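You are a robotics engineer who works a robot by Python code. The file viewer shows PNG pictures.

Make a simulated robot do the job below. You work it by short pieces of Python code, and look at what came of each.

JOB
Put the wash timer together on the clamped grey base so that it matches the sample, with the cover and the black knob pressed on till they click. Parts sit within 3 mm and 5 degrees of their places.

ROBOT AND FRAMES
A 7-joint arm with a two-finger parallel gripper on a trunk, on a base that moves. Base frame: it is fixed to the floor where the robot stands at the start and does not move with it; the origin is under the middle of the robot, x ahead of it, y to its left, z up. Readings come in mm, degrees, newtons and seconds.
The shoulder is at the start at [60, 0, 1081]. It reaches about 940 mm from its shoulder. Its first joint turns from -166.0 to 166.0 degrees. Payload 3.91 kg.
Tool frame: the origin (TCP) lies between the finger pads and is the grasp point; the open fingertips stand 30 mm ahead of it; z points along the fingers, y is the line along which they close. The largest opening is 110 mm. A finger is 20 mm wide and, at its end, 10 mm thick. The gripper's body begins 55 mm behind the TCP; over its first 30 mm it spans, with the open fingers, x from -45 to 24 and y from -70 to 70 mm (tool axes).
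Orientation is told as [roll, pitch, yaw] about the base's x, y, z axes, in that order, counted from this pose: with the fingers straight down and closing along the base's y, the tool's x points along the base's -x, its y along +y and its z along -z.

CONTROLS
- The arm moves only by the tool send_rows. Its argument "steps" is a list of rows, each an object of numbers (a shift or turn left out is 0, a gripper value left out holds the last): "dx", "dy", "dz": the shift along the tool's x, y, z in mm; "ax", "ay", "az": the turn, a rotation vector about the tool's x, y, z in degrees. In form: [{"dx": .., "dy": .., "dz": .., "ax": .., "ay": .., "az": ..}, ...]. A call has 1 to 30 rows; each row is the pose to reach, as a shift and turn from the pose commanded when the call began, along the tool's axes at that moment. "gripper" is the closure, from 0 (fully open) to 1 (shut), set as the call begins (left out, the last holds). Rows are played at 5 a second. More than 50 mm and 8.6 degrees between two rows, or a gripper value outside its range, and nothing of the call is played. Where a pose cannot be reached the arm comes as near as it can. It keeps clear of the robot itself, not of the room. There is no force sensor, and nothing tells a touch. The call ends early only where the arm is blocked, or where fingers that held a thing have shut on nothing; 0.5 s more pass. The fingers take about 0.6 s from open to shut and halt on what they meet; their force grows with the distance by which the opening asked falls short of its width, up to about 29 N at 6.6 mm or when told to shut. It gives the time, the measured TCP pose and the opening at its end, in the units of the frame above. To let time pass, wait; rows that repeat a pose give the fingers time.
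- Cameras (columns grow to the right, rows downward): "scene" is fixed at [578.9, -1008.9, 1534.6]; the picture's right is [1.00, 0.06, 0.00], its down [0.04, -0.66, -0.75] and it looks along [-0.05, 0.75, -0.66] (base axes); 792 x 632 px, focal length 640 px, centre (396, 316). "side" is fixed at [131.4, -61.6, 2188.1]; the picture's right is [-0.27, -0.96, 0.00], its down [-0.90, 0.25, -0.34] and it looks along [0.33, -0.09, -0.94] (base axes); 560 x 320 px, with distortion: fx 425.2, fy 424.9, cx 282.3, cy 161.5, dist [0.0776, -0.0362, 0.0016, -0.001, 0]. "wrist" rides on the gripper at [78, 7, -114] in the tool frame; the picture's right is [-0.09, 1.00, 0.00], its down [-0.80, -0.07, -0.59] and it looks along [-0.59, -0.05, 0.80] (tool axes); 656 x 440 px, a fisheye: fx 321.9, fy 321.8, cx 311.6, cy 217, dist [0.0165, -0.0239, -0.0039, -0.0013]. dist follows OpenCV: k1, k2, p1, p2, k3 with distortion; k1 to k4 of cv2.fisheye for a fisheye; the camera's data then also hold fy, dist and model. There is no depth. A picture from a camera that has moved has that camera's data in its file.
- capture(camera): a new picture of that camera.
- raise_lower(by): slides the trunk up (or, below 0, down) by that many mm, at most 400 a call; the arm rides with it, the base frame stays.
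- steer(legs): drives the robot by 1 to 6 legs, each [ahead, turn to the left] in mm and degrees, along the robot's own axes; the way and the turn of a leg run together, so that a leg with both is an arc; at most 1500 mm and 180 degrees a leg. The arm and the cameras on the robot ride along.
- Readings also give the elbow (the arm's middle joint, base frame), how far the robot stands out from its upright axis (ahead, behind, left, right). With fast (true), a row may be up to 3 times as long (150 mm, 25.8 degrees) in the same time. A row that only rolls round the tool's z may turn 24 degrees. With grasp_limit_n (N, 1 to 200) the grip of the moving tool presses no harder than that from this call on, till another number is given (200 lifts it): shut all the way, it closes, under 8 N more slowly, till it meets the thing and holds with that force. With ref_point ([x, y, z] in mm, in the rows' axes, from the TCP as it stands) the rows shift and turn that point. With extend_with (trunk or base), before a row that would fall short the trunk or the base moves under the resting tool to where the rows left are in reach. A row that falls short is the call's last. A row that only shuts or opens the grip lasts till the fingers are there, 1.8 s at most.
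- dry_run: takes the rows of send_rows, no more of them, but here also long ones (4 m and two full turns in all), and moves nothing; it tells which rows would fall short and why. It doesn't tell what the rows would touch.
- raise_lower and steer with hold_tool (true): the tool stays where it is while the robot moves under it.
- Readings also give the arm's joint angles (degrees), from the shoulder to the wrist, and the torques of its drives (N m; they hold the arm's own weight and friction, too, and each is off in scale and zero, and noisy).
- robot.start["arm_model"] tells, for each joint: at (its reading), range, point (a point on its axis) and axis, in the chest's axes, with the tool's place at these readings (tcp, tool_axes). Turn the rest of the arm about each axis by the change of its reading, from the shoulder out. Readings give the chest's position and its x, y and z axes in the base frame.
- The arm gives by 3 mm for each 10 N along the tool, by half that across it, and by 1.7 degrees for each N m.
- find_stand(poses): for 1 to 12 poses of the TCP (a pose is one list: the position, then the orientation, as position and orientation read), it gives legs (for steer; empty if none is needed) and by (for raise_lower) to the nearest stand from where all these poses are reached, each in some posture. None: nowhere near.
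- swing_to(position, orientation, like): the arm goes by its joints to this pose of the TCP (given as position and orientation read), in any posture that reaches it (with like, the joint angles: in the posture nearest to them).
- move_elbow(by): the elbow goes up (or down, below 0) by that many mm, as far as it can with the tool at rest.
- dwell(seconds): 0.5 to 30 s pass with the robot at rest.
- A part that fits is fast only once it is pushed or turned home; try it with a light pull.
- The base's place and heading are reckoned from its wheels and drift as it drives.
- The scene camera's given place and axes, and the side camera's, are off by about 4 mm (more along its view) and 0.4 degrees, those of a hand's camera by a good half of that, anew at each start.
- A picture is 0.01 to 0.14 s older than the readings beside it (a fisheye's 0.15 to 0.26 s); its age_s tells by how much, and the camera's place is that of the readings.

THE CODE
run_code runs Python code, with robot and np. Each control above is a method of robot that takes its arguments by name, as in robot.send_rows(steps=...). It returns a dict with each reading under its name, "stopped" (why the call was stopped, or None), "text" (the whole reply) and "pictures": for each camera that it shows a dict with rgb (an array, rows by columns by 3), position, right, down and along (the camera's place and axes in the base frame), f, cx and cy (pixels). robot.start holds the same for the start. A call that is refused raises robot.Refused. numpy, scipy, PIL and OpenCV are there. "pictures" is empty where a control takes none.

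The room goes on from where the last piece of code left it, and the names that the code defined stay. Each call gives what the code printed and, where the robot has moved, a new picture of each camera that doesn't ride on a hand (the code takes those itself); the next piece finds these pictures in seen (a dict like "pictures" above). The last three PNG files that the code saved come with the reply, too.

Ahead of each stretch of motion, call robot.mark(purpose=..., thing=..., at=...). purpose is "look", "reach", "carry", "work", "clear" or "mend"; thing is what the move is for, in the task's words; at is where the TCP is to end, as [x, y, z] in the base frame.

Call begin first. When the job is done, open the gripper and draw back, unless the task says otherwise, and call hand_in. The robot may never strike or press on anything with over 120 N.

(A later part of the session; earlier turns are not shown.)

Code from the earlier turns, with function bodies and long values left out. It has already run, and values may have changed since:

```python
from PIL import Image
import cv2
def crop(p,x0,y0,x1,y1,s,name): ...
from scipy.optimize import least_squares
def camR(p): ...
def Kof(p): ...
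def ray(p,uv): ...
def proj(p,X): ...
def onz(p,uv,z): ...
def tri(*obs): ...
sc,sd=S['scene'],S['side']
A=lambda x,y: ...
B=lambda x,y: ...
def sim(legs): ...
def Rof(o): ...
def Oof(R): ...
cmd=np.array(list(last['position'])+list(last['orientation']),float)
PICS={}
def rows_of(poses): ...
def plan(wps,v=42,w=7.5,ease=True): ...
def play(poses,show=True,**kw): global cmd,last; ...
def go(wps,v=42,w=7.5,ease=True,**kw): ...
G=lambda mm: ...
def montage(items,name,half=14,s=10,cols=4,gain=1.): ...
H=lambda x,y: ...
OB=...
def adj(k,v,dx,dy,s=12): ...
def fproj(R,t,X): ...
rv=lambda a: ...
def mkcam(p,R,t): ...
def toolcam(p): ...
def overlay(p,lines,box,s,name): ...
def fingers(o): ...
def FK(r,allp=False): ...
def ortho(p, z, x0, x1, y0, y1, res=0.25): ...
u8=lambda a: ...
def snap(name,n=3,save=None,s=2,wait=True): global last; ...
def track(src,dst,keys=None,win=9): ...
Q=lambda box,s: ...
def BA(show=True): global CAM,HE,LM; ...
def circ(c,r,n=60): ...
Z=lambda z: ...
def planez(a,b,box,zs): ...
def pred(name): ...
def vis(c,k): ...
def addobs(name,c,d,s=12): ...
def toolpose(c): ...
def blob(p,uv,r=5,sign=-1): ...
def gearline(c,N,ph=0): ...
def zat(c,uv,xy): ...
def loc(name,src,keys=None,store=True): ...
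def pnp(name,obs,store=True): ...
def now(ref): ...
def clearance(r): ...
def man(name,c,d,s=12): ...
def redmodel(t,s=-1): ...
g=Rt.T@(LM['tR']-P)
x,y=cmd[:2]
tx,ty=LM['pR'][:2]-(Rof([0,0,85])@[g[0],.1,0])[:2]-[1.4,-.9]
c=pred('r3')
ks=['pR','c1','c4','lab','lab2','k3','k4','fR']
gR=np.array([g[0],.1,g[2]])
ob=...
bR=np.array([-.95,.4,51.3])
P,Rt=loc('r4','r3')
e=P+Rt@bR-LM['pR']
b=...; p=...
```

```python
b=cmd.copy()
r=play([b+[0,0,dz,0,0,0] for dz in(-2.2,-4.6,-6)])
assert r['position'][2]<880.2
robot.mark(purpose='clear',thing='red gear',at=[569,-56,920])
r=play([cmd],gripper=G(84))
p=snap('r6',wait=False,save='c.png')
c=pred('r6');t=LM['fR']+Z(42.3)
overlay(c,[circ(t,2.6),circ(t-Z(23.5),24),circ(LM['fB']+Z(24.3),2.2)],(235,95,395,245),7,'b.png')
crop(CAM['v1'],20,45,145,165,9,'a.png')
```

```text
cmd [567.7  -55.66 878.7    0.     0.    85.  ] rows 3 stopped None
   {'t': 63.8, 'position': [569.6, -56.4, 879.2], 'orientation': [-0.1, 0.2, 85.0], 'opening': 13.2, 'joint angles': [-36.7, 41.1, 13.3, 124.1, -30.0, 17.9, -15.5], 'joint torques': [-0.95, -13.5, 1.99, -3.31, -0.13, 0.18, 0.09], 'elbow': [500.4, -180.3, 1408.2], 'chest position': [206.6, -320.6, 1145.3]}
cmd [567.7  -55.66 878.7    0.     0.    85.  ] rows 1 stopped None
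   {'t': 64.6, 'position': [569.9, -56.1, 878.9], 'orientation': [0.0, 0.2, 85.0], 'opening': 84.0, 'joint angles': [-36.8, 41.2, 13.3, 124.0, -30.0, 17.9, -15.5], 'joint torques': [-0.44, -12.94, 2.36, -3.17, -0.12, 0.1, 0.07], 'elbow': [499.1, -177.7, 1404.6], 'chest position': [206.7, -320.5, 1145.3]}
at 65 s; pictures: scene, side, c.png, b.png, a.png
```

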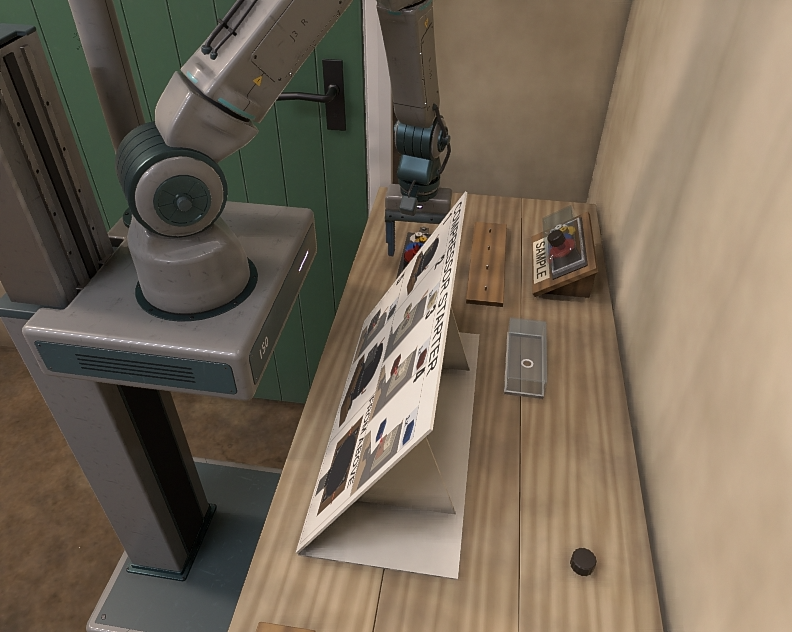

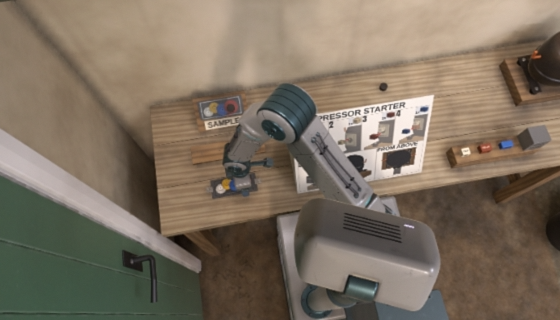

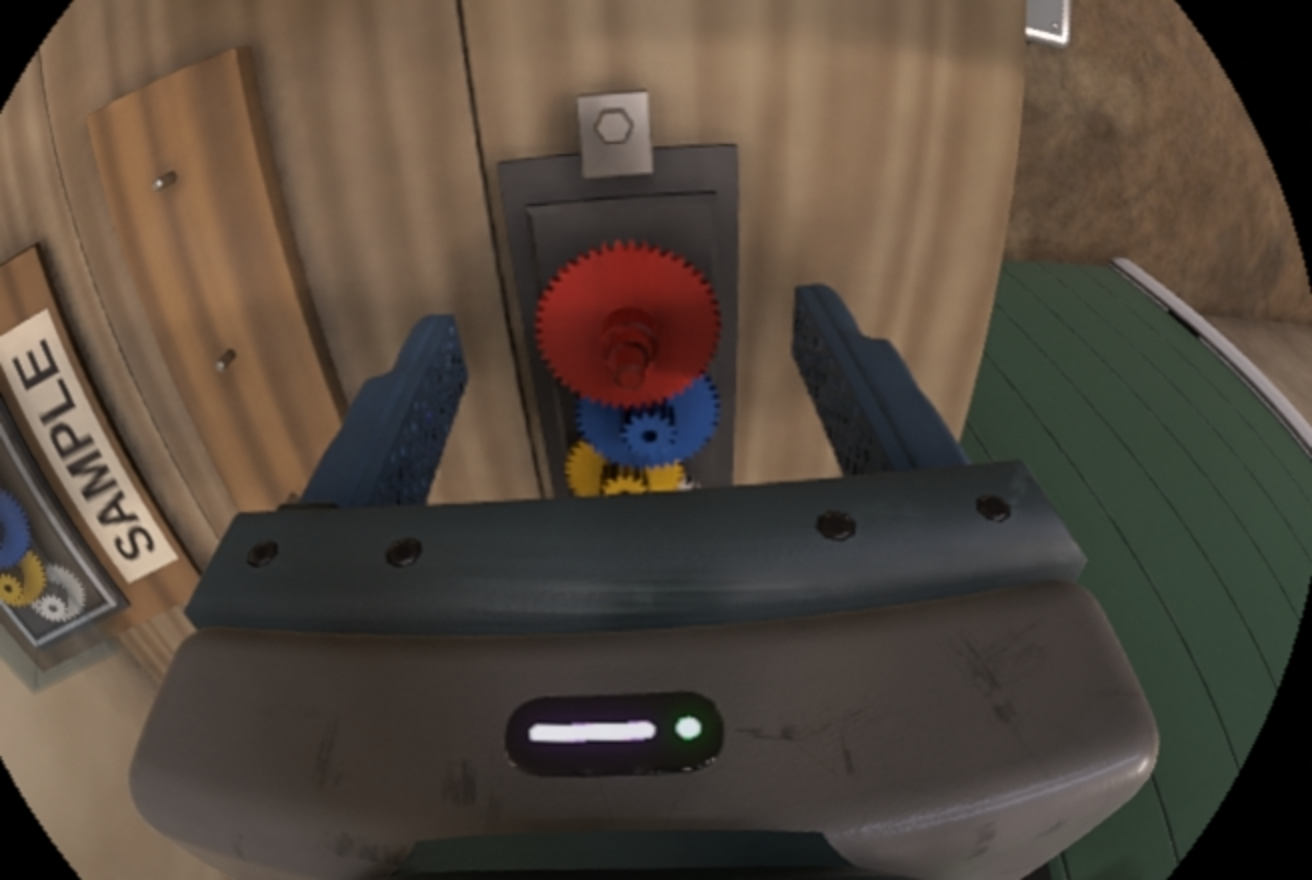

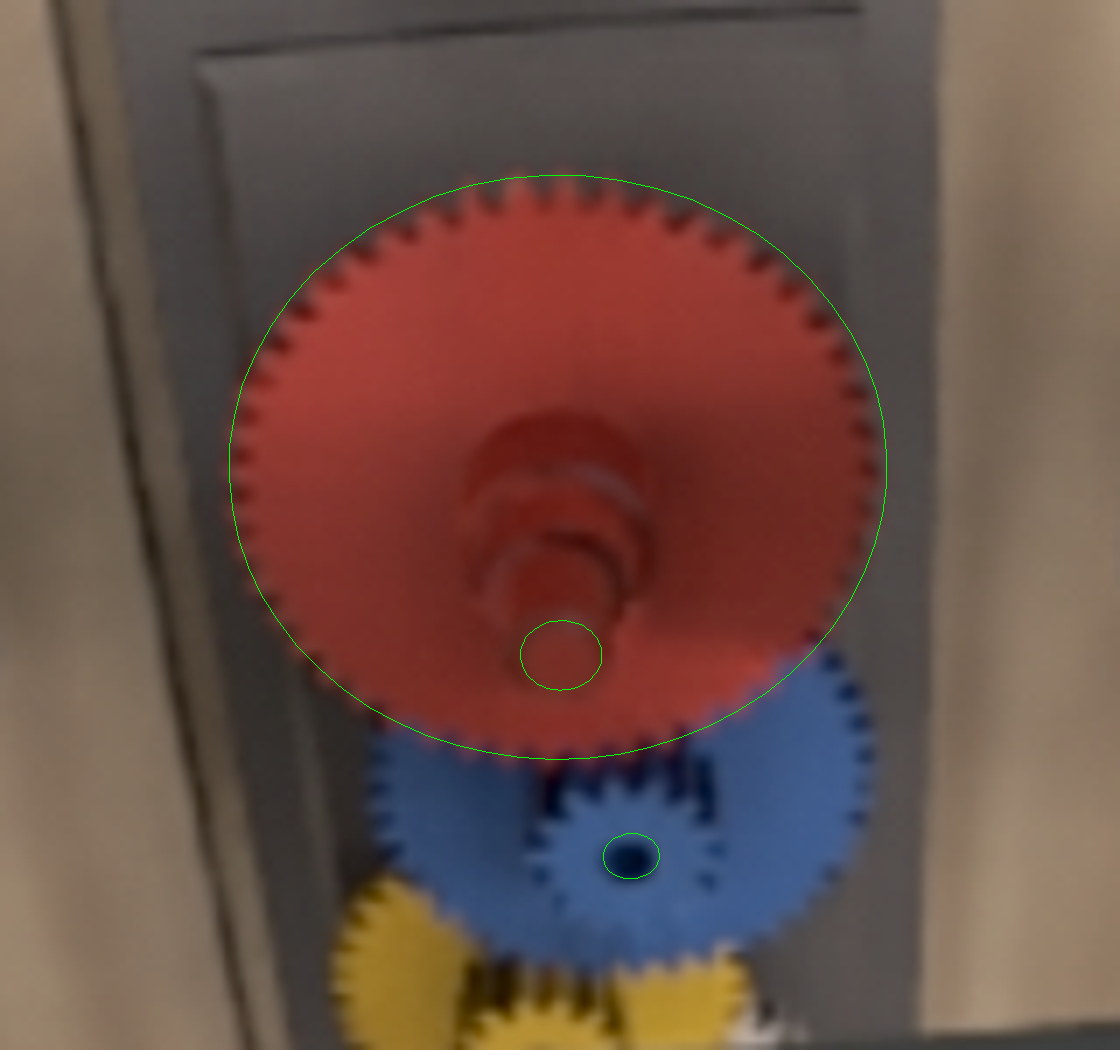

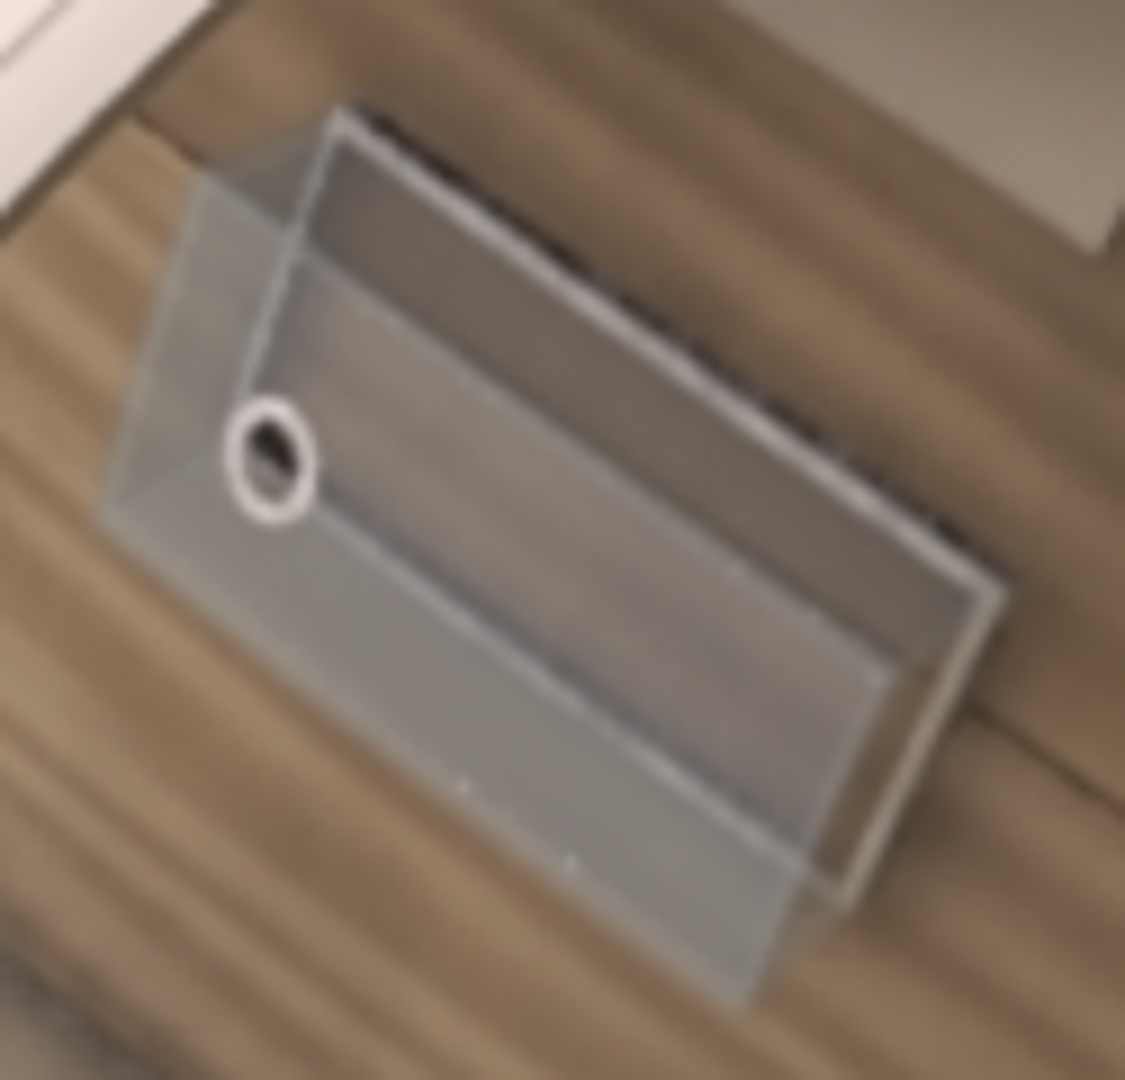

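```python
qa=Q((380,180),5);qb=Q((170,70),7);qc=Q((468,210),14);q1=Q((20,45),9)
fixo={'scene':[(LM['hB'],qc(323,162)),(LM['hW'],qc(296,462)),(LM['hY'],qc(261,992)),(LM['tR'],qc(298,552)),(LM['lab'],qa(773,520)),(LM['lab2'],qa(851,486)),(LM['lab3'],qa(765,311)),(LM['c2'],qa(138,263))],
 'side':[(LM['hB']-Z(10),qb(218,575)),(LM['hW']-Z(10),qb(346,562)),(LM['hY']-Z(10),qb(596,513)),(LM['tR']-Z(23.5),qb(467,528)),(LM['lab'],qb(514,378)),(LM['lab3'],qb(251,421)),(LM['c2'],qb(297,903)),(LM['c3'],qb(285,775)),(LM['c4'],qb(592,717)),(LM['c1'],qb(614,842))]}
ties=[((583.3,557.8),Q((260,60),6)(740,159)),(qa(432,57),qb(843,342)),((432,432),Q((260,60),6)(1044,211)),((379,187),(161,235))]
def fx(x): return [mkcam(p_,camR(p_)@rv(e[3:]).T,p_['position']+e[:3]) for p_,e in zip((sc,sd),x.reshape(2,6))]
def res(x):
    cs=fx(x);o=[x/np.tile([12,12,6,.5,.5,.7],2)]
    for c_,n in zip(cs,fixo): o.append((proj(c_,[a for a,_ in fixo[n]])-[u for _,u in fixo[n]]).ravel()/.4)
    for a,b in ties:
        (o1,d1),(o2,d2)=ray(cs[0],a),ray(cs[1],b);n=np.cross(d1,d2);o.append([(o1-o2)@n/np.linalg.norm(n)/2])
    return np.concatenate(o)
s=least_squares(res,np.zeros(12),diff_step=1e-3,x_scale=np.tile([5,5,5,.3,.3,.3],2));print(s.x.round(2),np.sqrt(np.mean(s.fun**2)));SC,SD=fx(s.x)
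for n,(a,b) in zip(('knob top','board TL','board TR','table'),ties): print(n,tri((SC,a),(SD,b)))
C1=CAM['v1']
for n,a,b in[('hole',(737,916),(270,460)),('top -x-y',(638,987),(200,172)),('top +x-y',(835,1005),(96,522)),('top +x+y',(832,706),(742,1024)),('top -x+y',(650,690),(895,672)),('rim -x-y',(621,1058),(336,105)),('rim -x+y',(638,759),(1010,592)),('mat',(497,772),(1100,255))]:
    print(n,tri((SC,qa(*a)),(C1,q1(*b))))
print('strut foot',tri((SC,(469,370)),(C1,H(189,62))))
print('wall foot',[onz(SC,uv,818).round() for uv in [(596,204),(630,410),(664,630)]])
crop(sc,400,280,560,420,7,'a.png')
```

```text
[-2.51 -2.84 -2.26  0.17 -0.11 -0.72  3.44 -1.87  0.86  0.11  0.2  -0.63] 0.5536960562872735
knob top (array([ 776.7, -627.3,  835.6]), [0.4, 0.4])
board TL (array([ 636. , -232.4, 1084.7]), [0.0, 0.0])
board TR (array([ 591.1, -652.6, 1084.5]), [0.7, 0.7])
table (array([479. , 242. , 816.2]), [0.6, 0.6])
hole (array([ 739.6, -333.9,  857.8]), [0.1, 0.1])
top -x-y (array([ 708.4, -362. ,  855.2]), [0.2, 0.2])
top +x-y (array([ 764.2, -367.6,  856.6]), [0.1, 0.1])
top +x+y (array([ 780.6, -236. ,  856.7]), [0.6, 0.6])
top -x+y (array([ 723. , -229.9,  855.1]), [0.0, 0.0])
rim -x-y (array([ 707. , -362.3,  825.1]), [0.4, 0.4])
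rim -x+y (array([ 723.1, -229.3,  824.8]), [0.4, 0.4])
mat (array([ 676.7, -235.7,  822.6]), [0.3, 0.3])
strut foot (array([ 657.5, -318.1,  822.1]), [0.5, 0.5])
wall foot [array([946., 192., 818.]), array([ 889., -384.,  818.]), array([ 855., -698.,  818.])]
at 65 s; pictures: a.png
```

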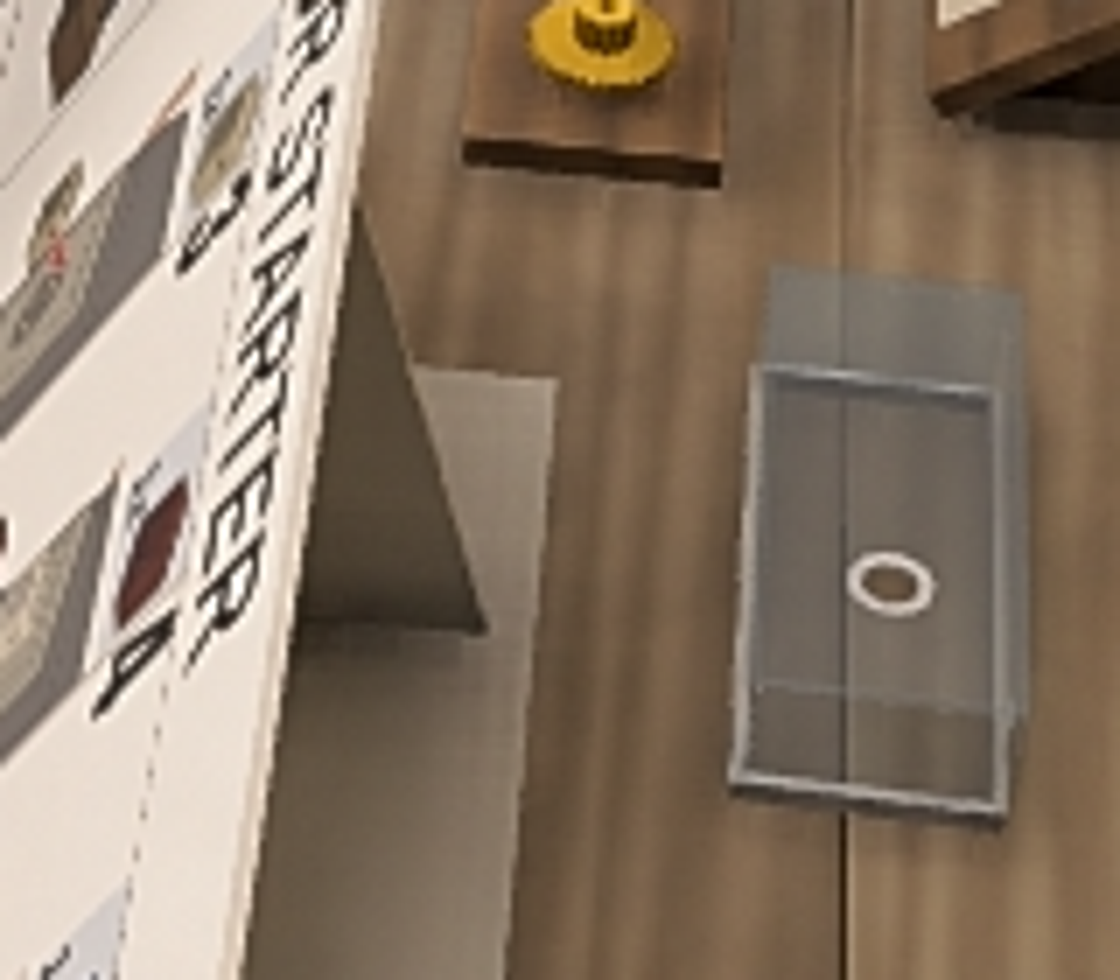

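```python
BT=np.array([[636,-232,1087],[591,-653,1087]])
BB=BT+np.array([-160,16,-265])
bp=np.array([a+(b_-a)*t for a,b_ in zip(np.linspace(*BT,60),np.linspace(*BB,60)) for t in np.linspace(0,1,40)])
def boxd(q,lo,hi): return np.linalg.norm(np.maximum(np.maximum(np.array(lo)-q,q-np.array(hi)),0),axis=1).min()
def handclear(P,extra=None):
    out=[]
    for q in P:
        l=(bp-q[:3])@Rof(q[3:])
        out.append([boxd(l,(-45,-70,-110),(28,70,-55)),boxd(l,(0,-15,-145),(110,30,-95)),boxd(l,(0,0,-205),(0,0,-100))-55]+([boxd(l,*extra)] if extra else []))
    return np.min(out,0).round()
x,y=cmd[:2]
P=plan([[x,y,912,0,0,85],[660,-65,975,0,0,85],[735,-130,985,0,0,84.5],[754,-220,960,0,0,84],[742.5,-297.5,912,0,0,83.3]],v=36)
print(handclear(P),robot.dry_run(steps=rows_of(P))['text'])
assert handclear(P).min()>35
robot.mark(purpose='reach',thing='cover',at=[744,-299,866])
r=play(P);print(clearance(r))
p=snap('c1',save='c.png')
```

```text
[47. 47. 58.] every row is in reach
cmd [ 742.5 -297.5  912.     0.     0.    83.3] rows 14 stopped None
   {'t': 67.8, 'position': [743.1, -299.2, 911.0], 'orientation': [-0.1, -0.3, 83.2], 'opening': 84.0, 'joint angles': [6.1, 42.8, 19.7, 110.8, -26.4, 30.6, -57.6], 'joint torques': [-1.29, -14.47, 3.17, -4.75, -0.15, 0.1, 0.13], 'elbow': [547.0, -375.3, 1398.9], 'chest position': [206.8, -320.7, 1145.3]}
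{'forearm': np.float64(114.0), 'upper': np.float64(282.0), 'hand': np.float64(113.0)}
   settled [743.1, -298.8, 911.4] [-0.2, -0.1, 83.1] 84.0 [-0.7, -14.35, 3.36, -4.9, -0.12, 0.09, 0.1]
at 68 s; pictures: scene, side, c.png
```

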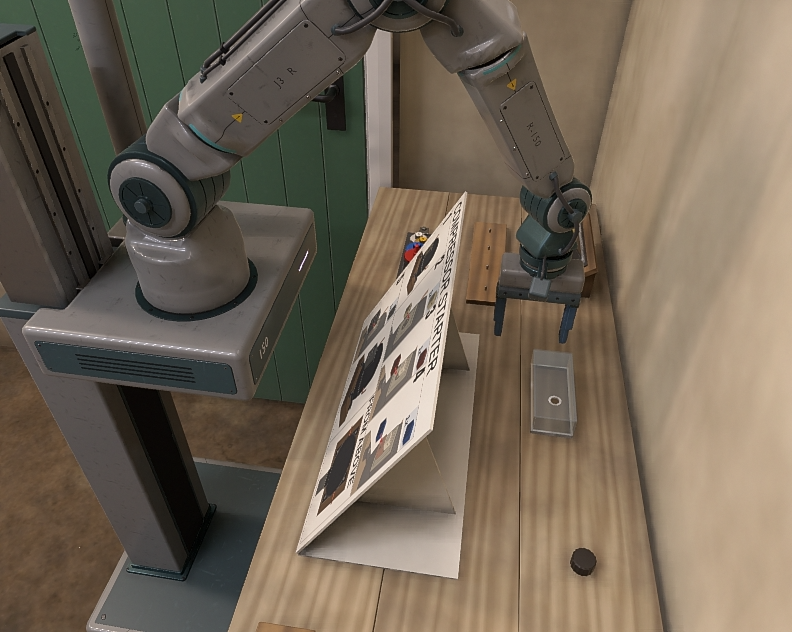

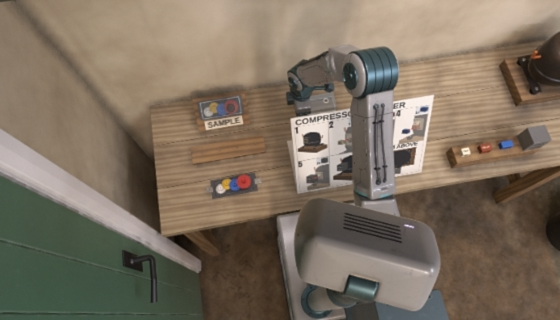

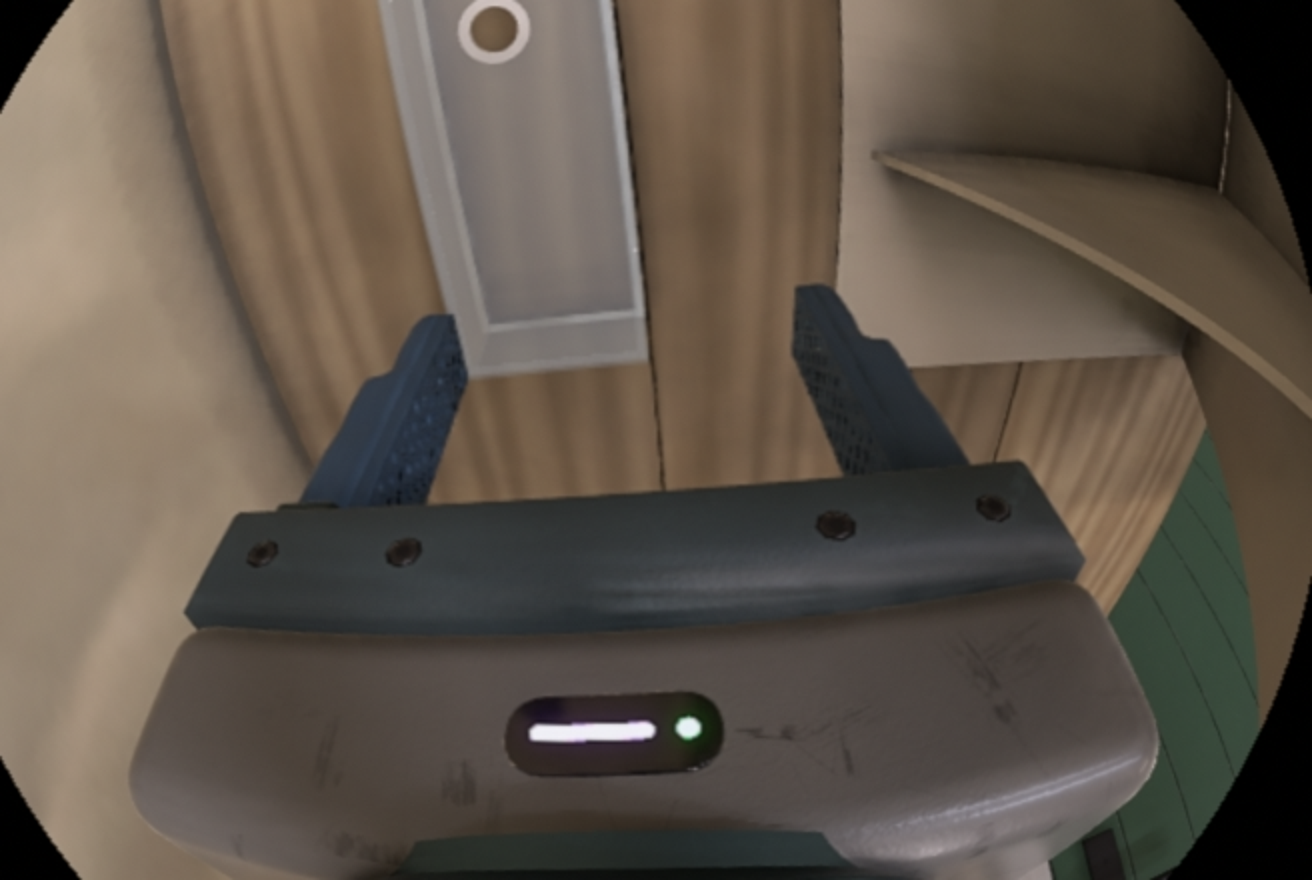

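```python
print(P.round())
s2=robot.capture(camera='scene')['pictures']['scene']
SC2=dict(SC);SC2['rgb']=s2['rgb']
crop(SC2,510,335,600,450,9,'a.png')
d=np.abs(cv2.GaussianBlur(s2['rgb'].astype(float)-sc['rgb'],(0,0),1)).mean(2)
Image.fromarray(u8(d*4)).save('b.png')
c=pred('c1');CAM['c1']=c
crop(c,170,0,350,210,6,'c.png')
print('hole',tri((SC,(554.5,400.3)),(c,H(494,29))))
print('strut',onz(c,H(877,155),822))
```

```text
[[ 568.  -56.  896.    0.    0.   85.]
 [ 574.  -56.  929.    0.    0.   85.]
 [ 600.  -58.  950.    0.    0.   85.]
 [ 631.  -61.  966.    0.    0.   85.]
 [ 663.  -66.  976.    0.    0.   85.]
 [ 693.  -81.  981.    0.    0.   85.]
 [ 718. -105.  984.    0.    0.   85.]
 [ 736. -133.  985.    0.    0.   84.]
 [ 746. -166.  979.    0.    0.   84.]
 [ 752. -198.  969.    0.    0.   84.]
 [ 754. -229.  956.    0.    0.   84.]
 [ 752. -259.  940.    0.    0.   84.]
 [ 746. -287.  920.    0.    0.   83.]
 [ 742. -298.  912.    0.    0.   83.]]
hole (array([ 772.6, -379.6,  827.9]), [5.9, 5.9])
strut [ 656.49930243 -317.94950343  822.        ]
at 68 s; pictures: a.png, b.png, c.png
```

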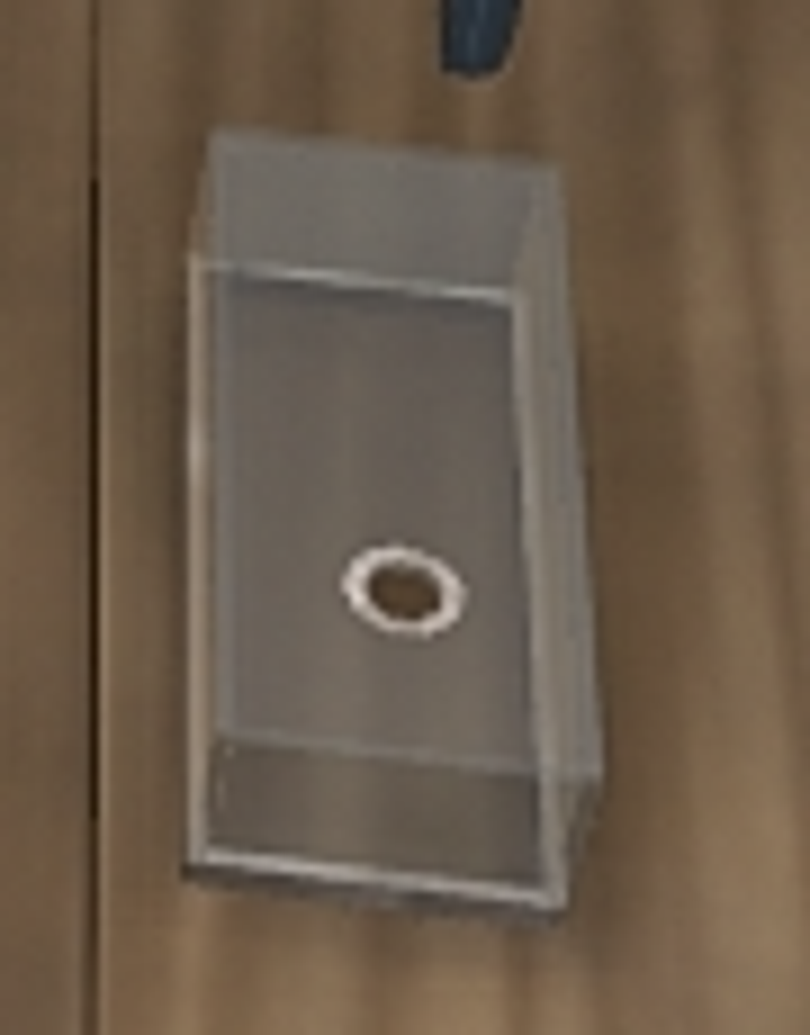

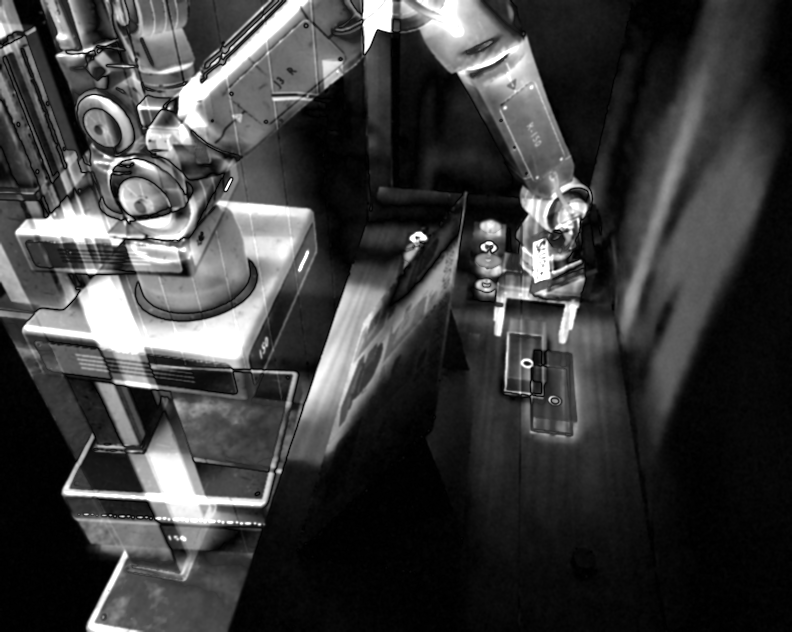

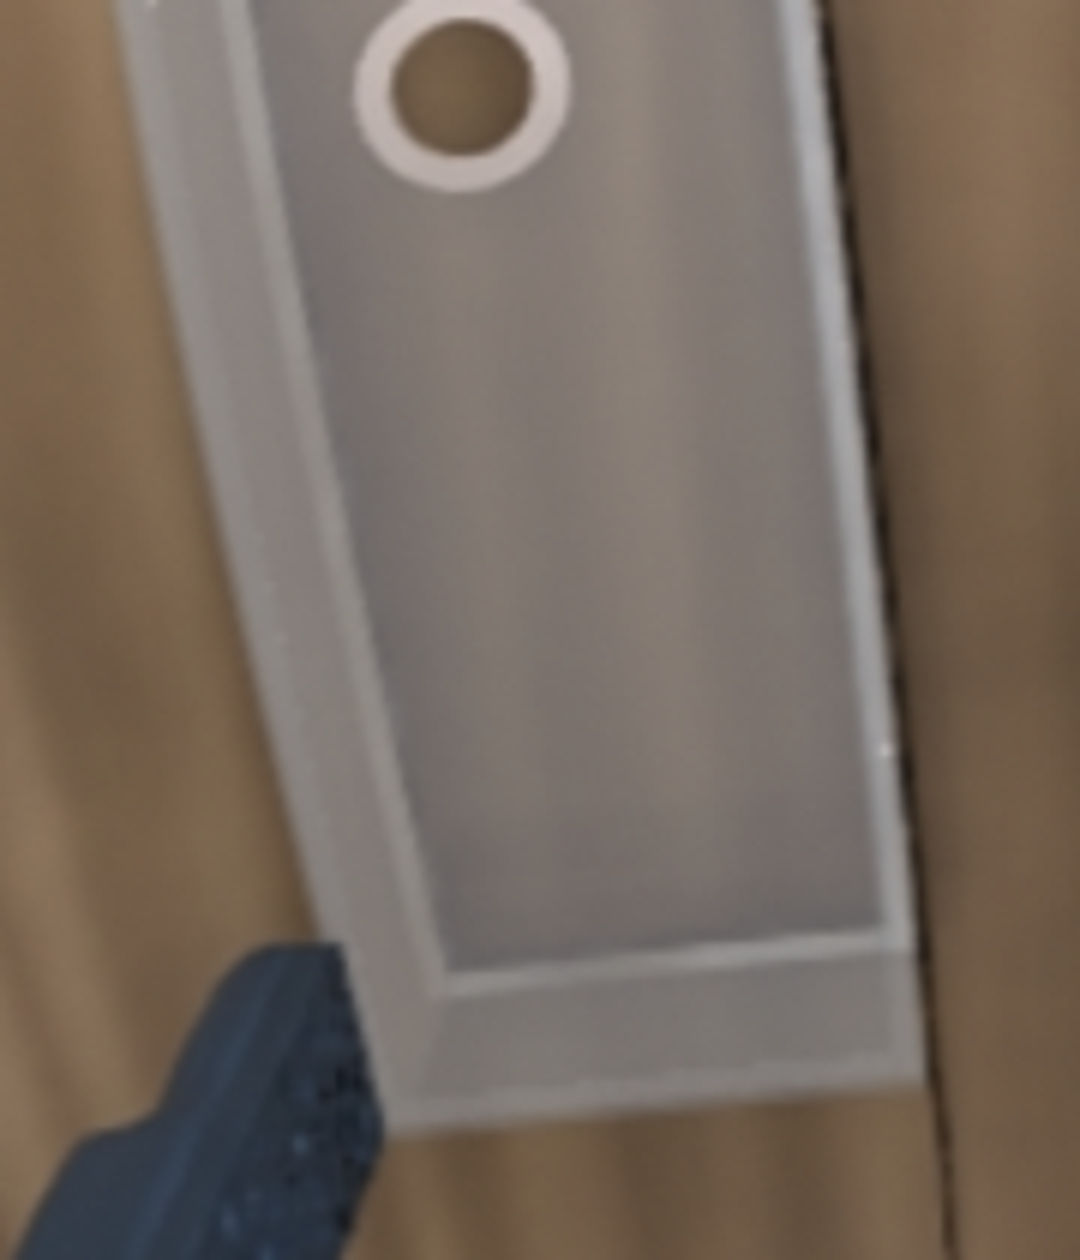

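```python
p=snap('c2',wait=False,save='c.png');c=pred('c2');CAM['c2']=c
print(p['age_s'],np.abs(p['rgbf']-PICS['c1']['rgbf']).mean())
s3=robot.capture(camera='scene')['pictures']['scene']
SC2['rgb']=s3['rgb'];crop(SC2,510,335,600,450,9,'a.png')
q=Q((510,335),9)
print([onz(SC,q(*u),856).round(1) for u in[(404,590),(212,128),(558,165),(603,780),(218,735)]])
q=Q((170,0),6)
print([onz(CAM['c1'],q(*u),856).round(1) for u in[(462,88),(928,1081),(385,1141)]])
```

```text
0.207 0.5090154594727766
[array([ 770.5, -404.1,  856. ]), array([ 752.3, -301.6,  856. ]), array([ 809.4, -307.6,  856. ]), array([ 795.2, -440.7,  856. ]), array([ 738.3, -434.8,  856. ])]
[array([ 761.4, -378.1,  856. ]), array([ 742.1, -274.2,  856. ]), array([ 799.3, -279. ,  856. ])]
at 68 s; pictures: c.png, a.png
```

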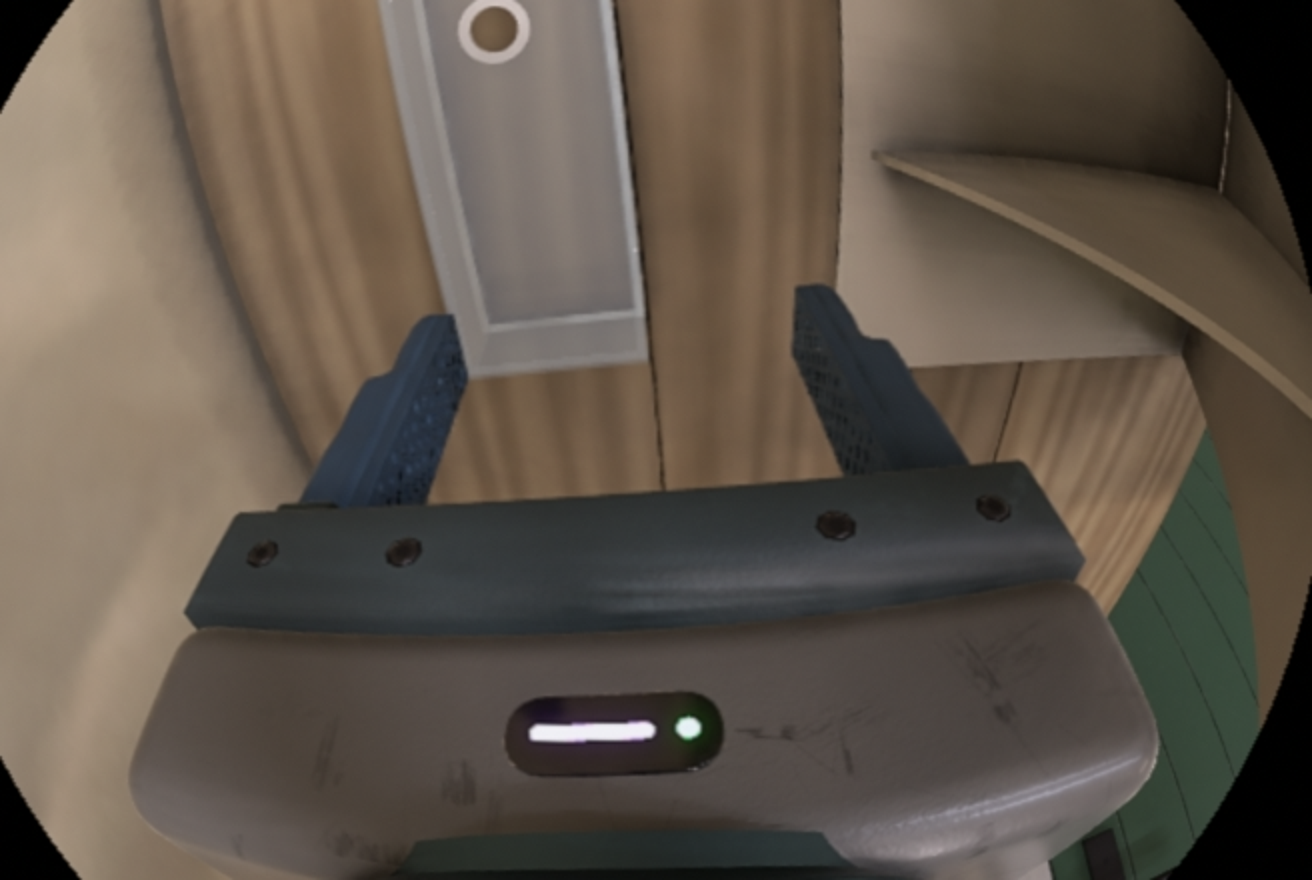

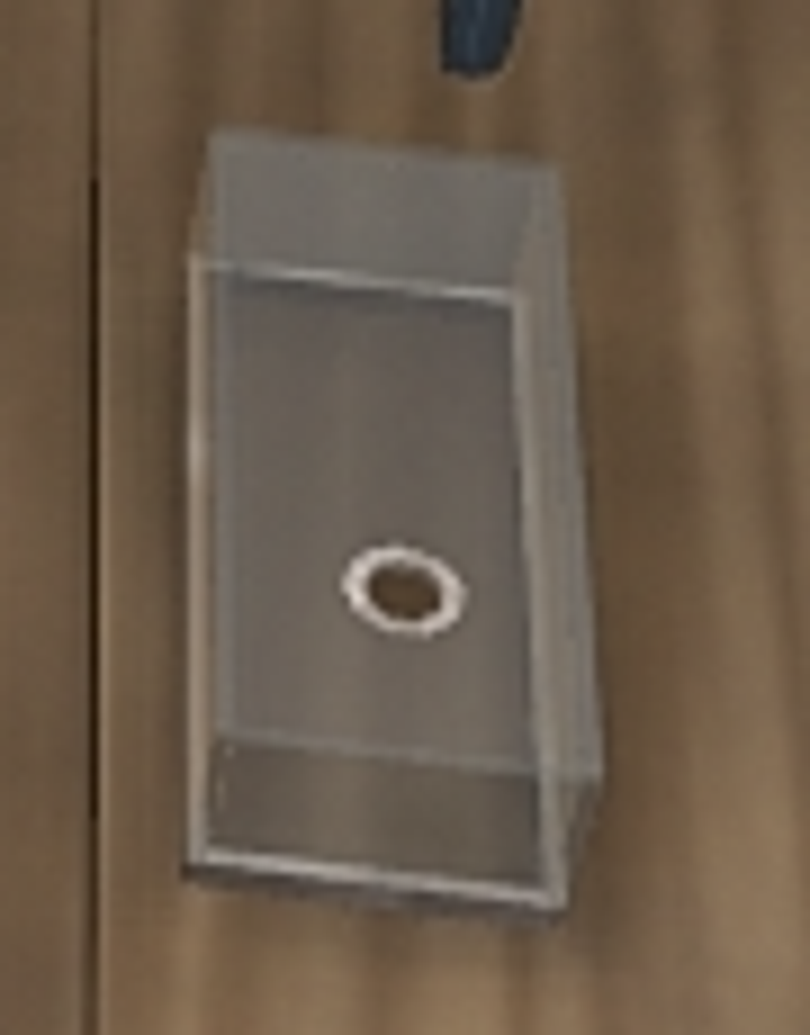

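```python
last=robot.dwell(seconds=1)
p=snap('c2',wait=False,save='c.png');c=pred('c2');CAM['c2']=c
s3=robot.capture(camera='scene')['pictures']['scene']
SC2['rgb']=s3['rgb'];crop(SC2,510,335,630,480,8,'a.png')
```

```text
at 69 s; pictures: scene, side, c.png, a.png
```

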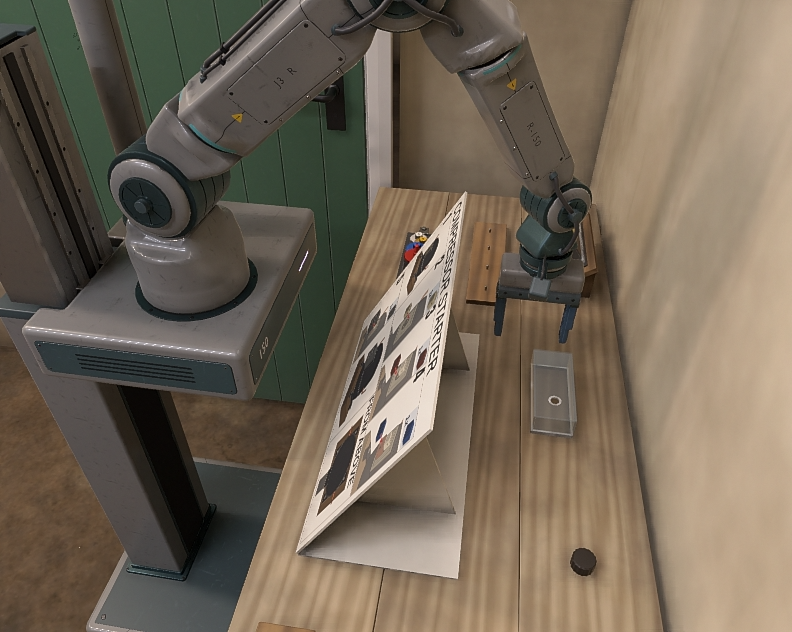

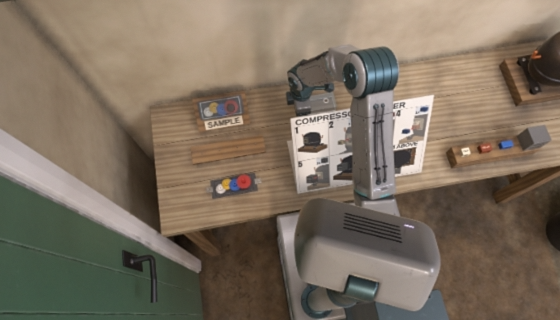

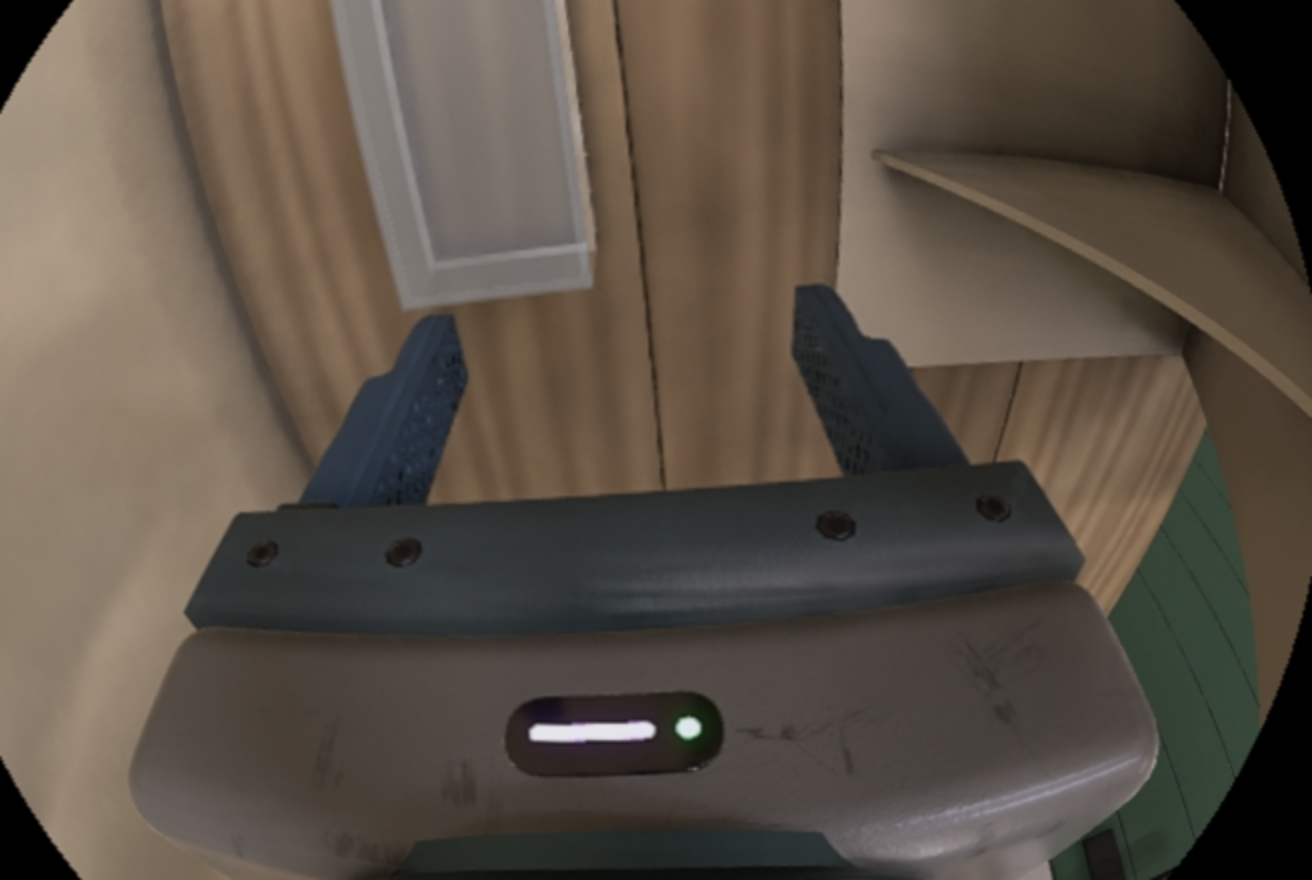

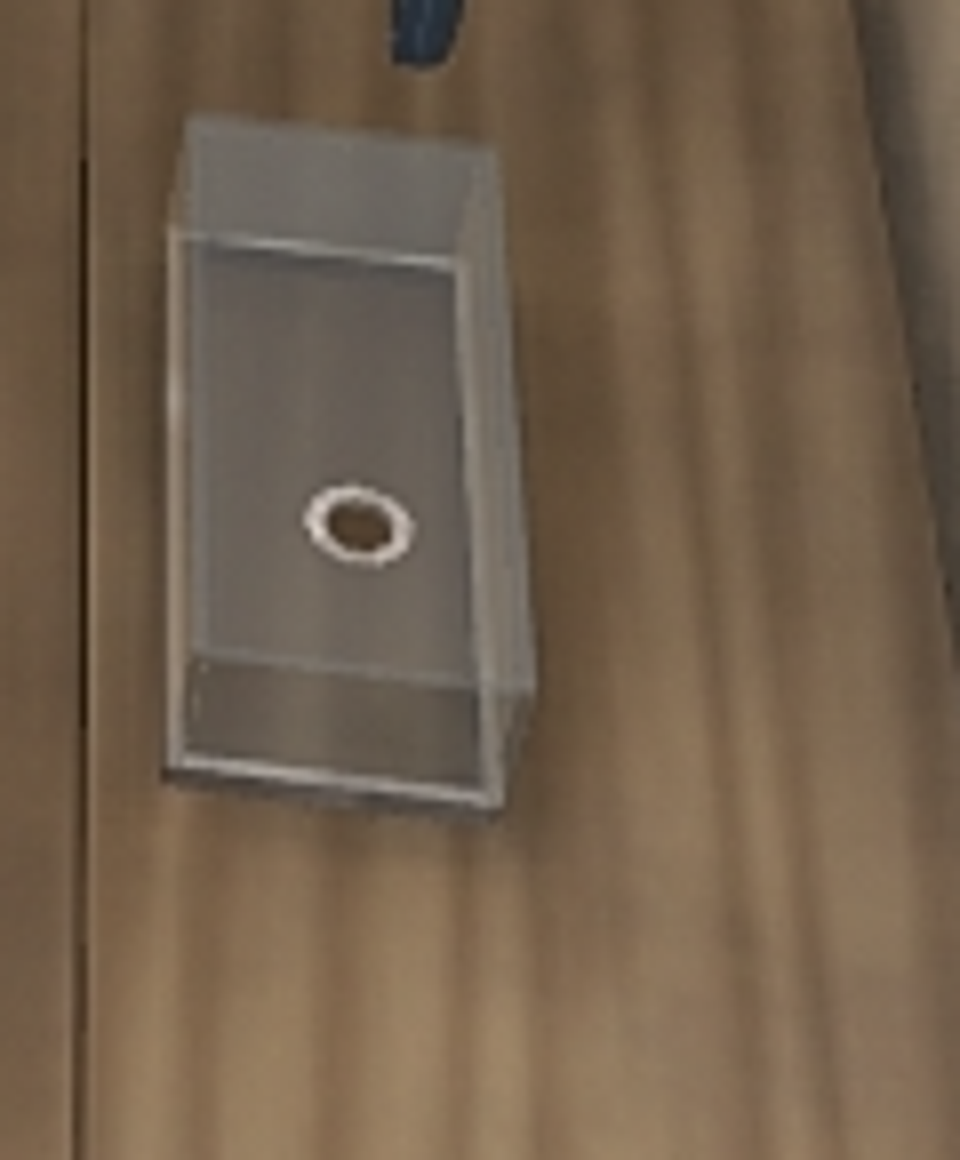

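```python
print([onz(c,H(*u),856).round(1) for u in[(593,289),(402,310),(331,2)]])
robot.mark(purpose='reach',thing='cover',at=[774,-371,864])
r=go([[764,-350,908,0,0,83.8],[772.8,-370,894,0,0,84.1]],v=28)
print(clearance(r))
p=snap('c3');c=pred('c3');CAM['c3']=c
def rect(cen,yaw,L,W,z):
    u=np.array([np.cos(np.radians(yaw)),np.sin(np.radians(yaw)),0]);v_=np.array([-u[1],u[0],0]);c0=np.array([cen[0],cen[1],z])
    return [c0+a*u*L/2+b*v_*W/2 for a,b in((1,1),(1,-1),(-1,-1),(-1,1),(1,1))]
overlay(c,[rect((773.8,-371.2),84,134,57.3,856)],(200,0,420,245),5,'a.png')
crop(c,200,0,420,245,5,'b.png')
```

```text
[array([ 753.5, -300.7,  856. ]), array([ 811.3, -307.5,  856. ]), array([ 801.1, -400.5,  856. ])]
cmd [ 772.8 -370.   894.     0.     0.    84.1] rows 5 stopped None
   {'t': 70.7, 'position': [772.4, -372.4, 895.4], 'orientation': [0.0, -0.2, 84.2], 'opening': 84.0, 'joint angles': [14.3, 47.6, 20.2, 104.2, -27.5, 33.1, -67.2], 'joint torques': [-0.98, -15.34, 3.52, -4.55, -0.17, -0.04, 0.12], 'elbow': [555.3, -421.1, 1375.6], 'chest position': [206.6, -320.7, 1145.3]}
{'forearm': np.float64(135.0), 'upper': np.float64(265.0), 'hand': np.float64(149.0)}
   settled [772.4, -372.0, 895.4] [-0.1, -0.1, 84.2] 84.0 [-0.74, -15.49, 3.87, -4.96, -0.13, 0.03, 0.08]
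at 71 s; pictures: scene, side, a.png, b.png
```

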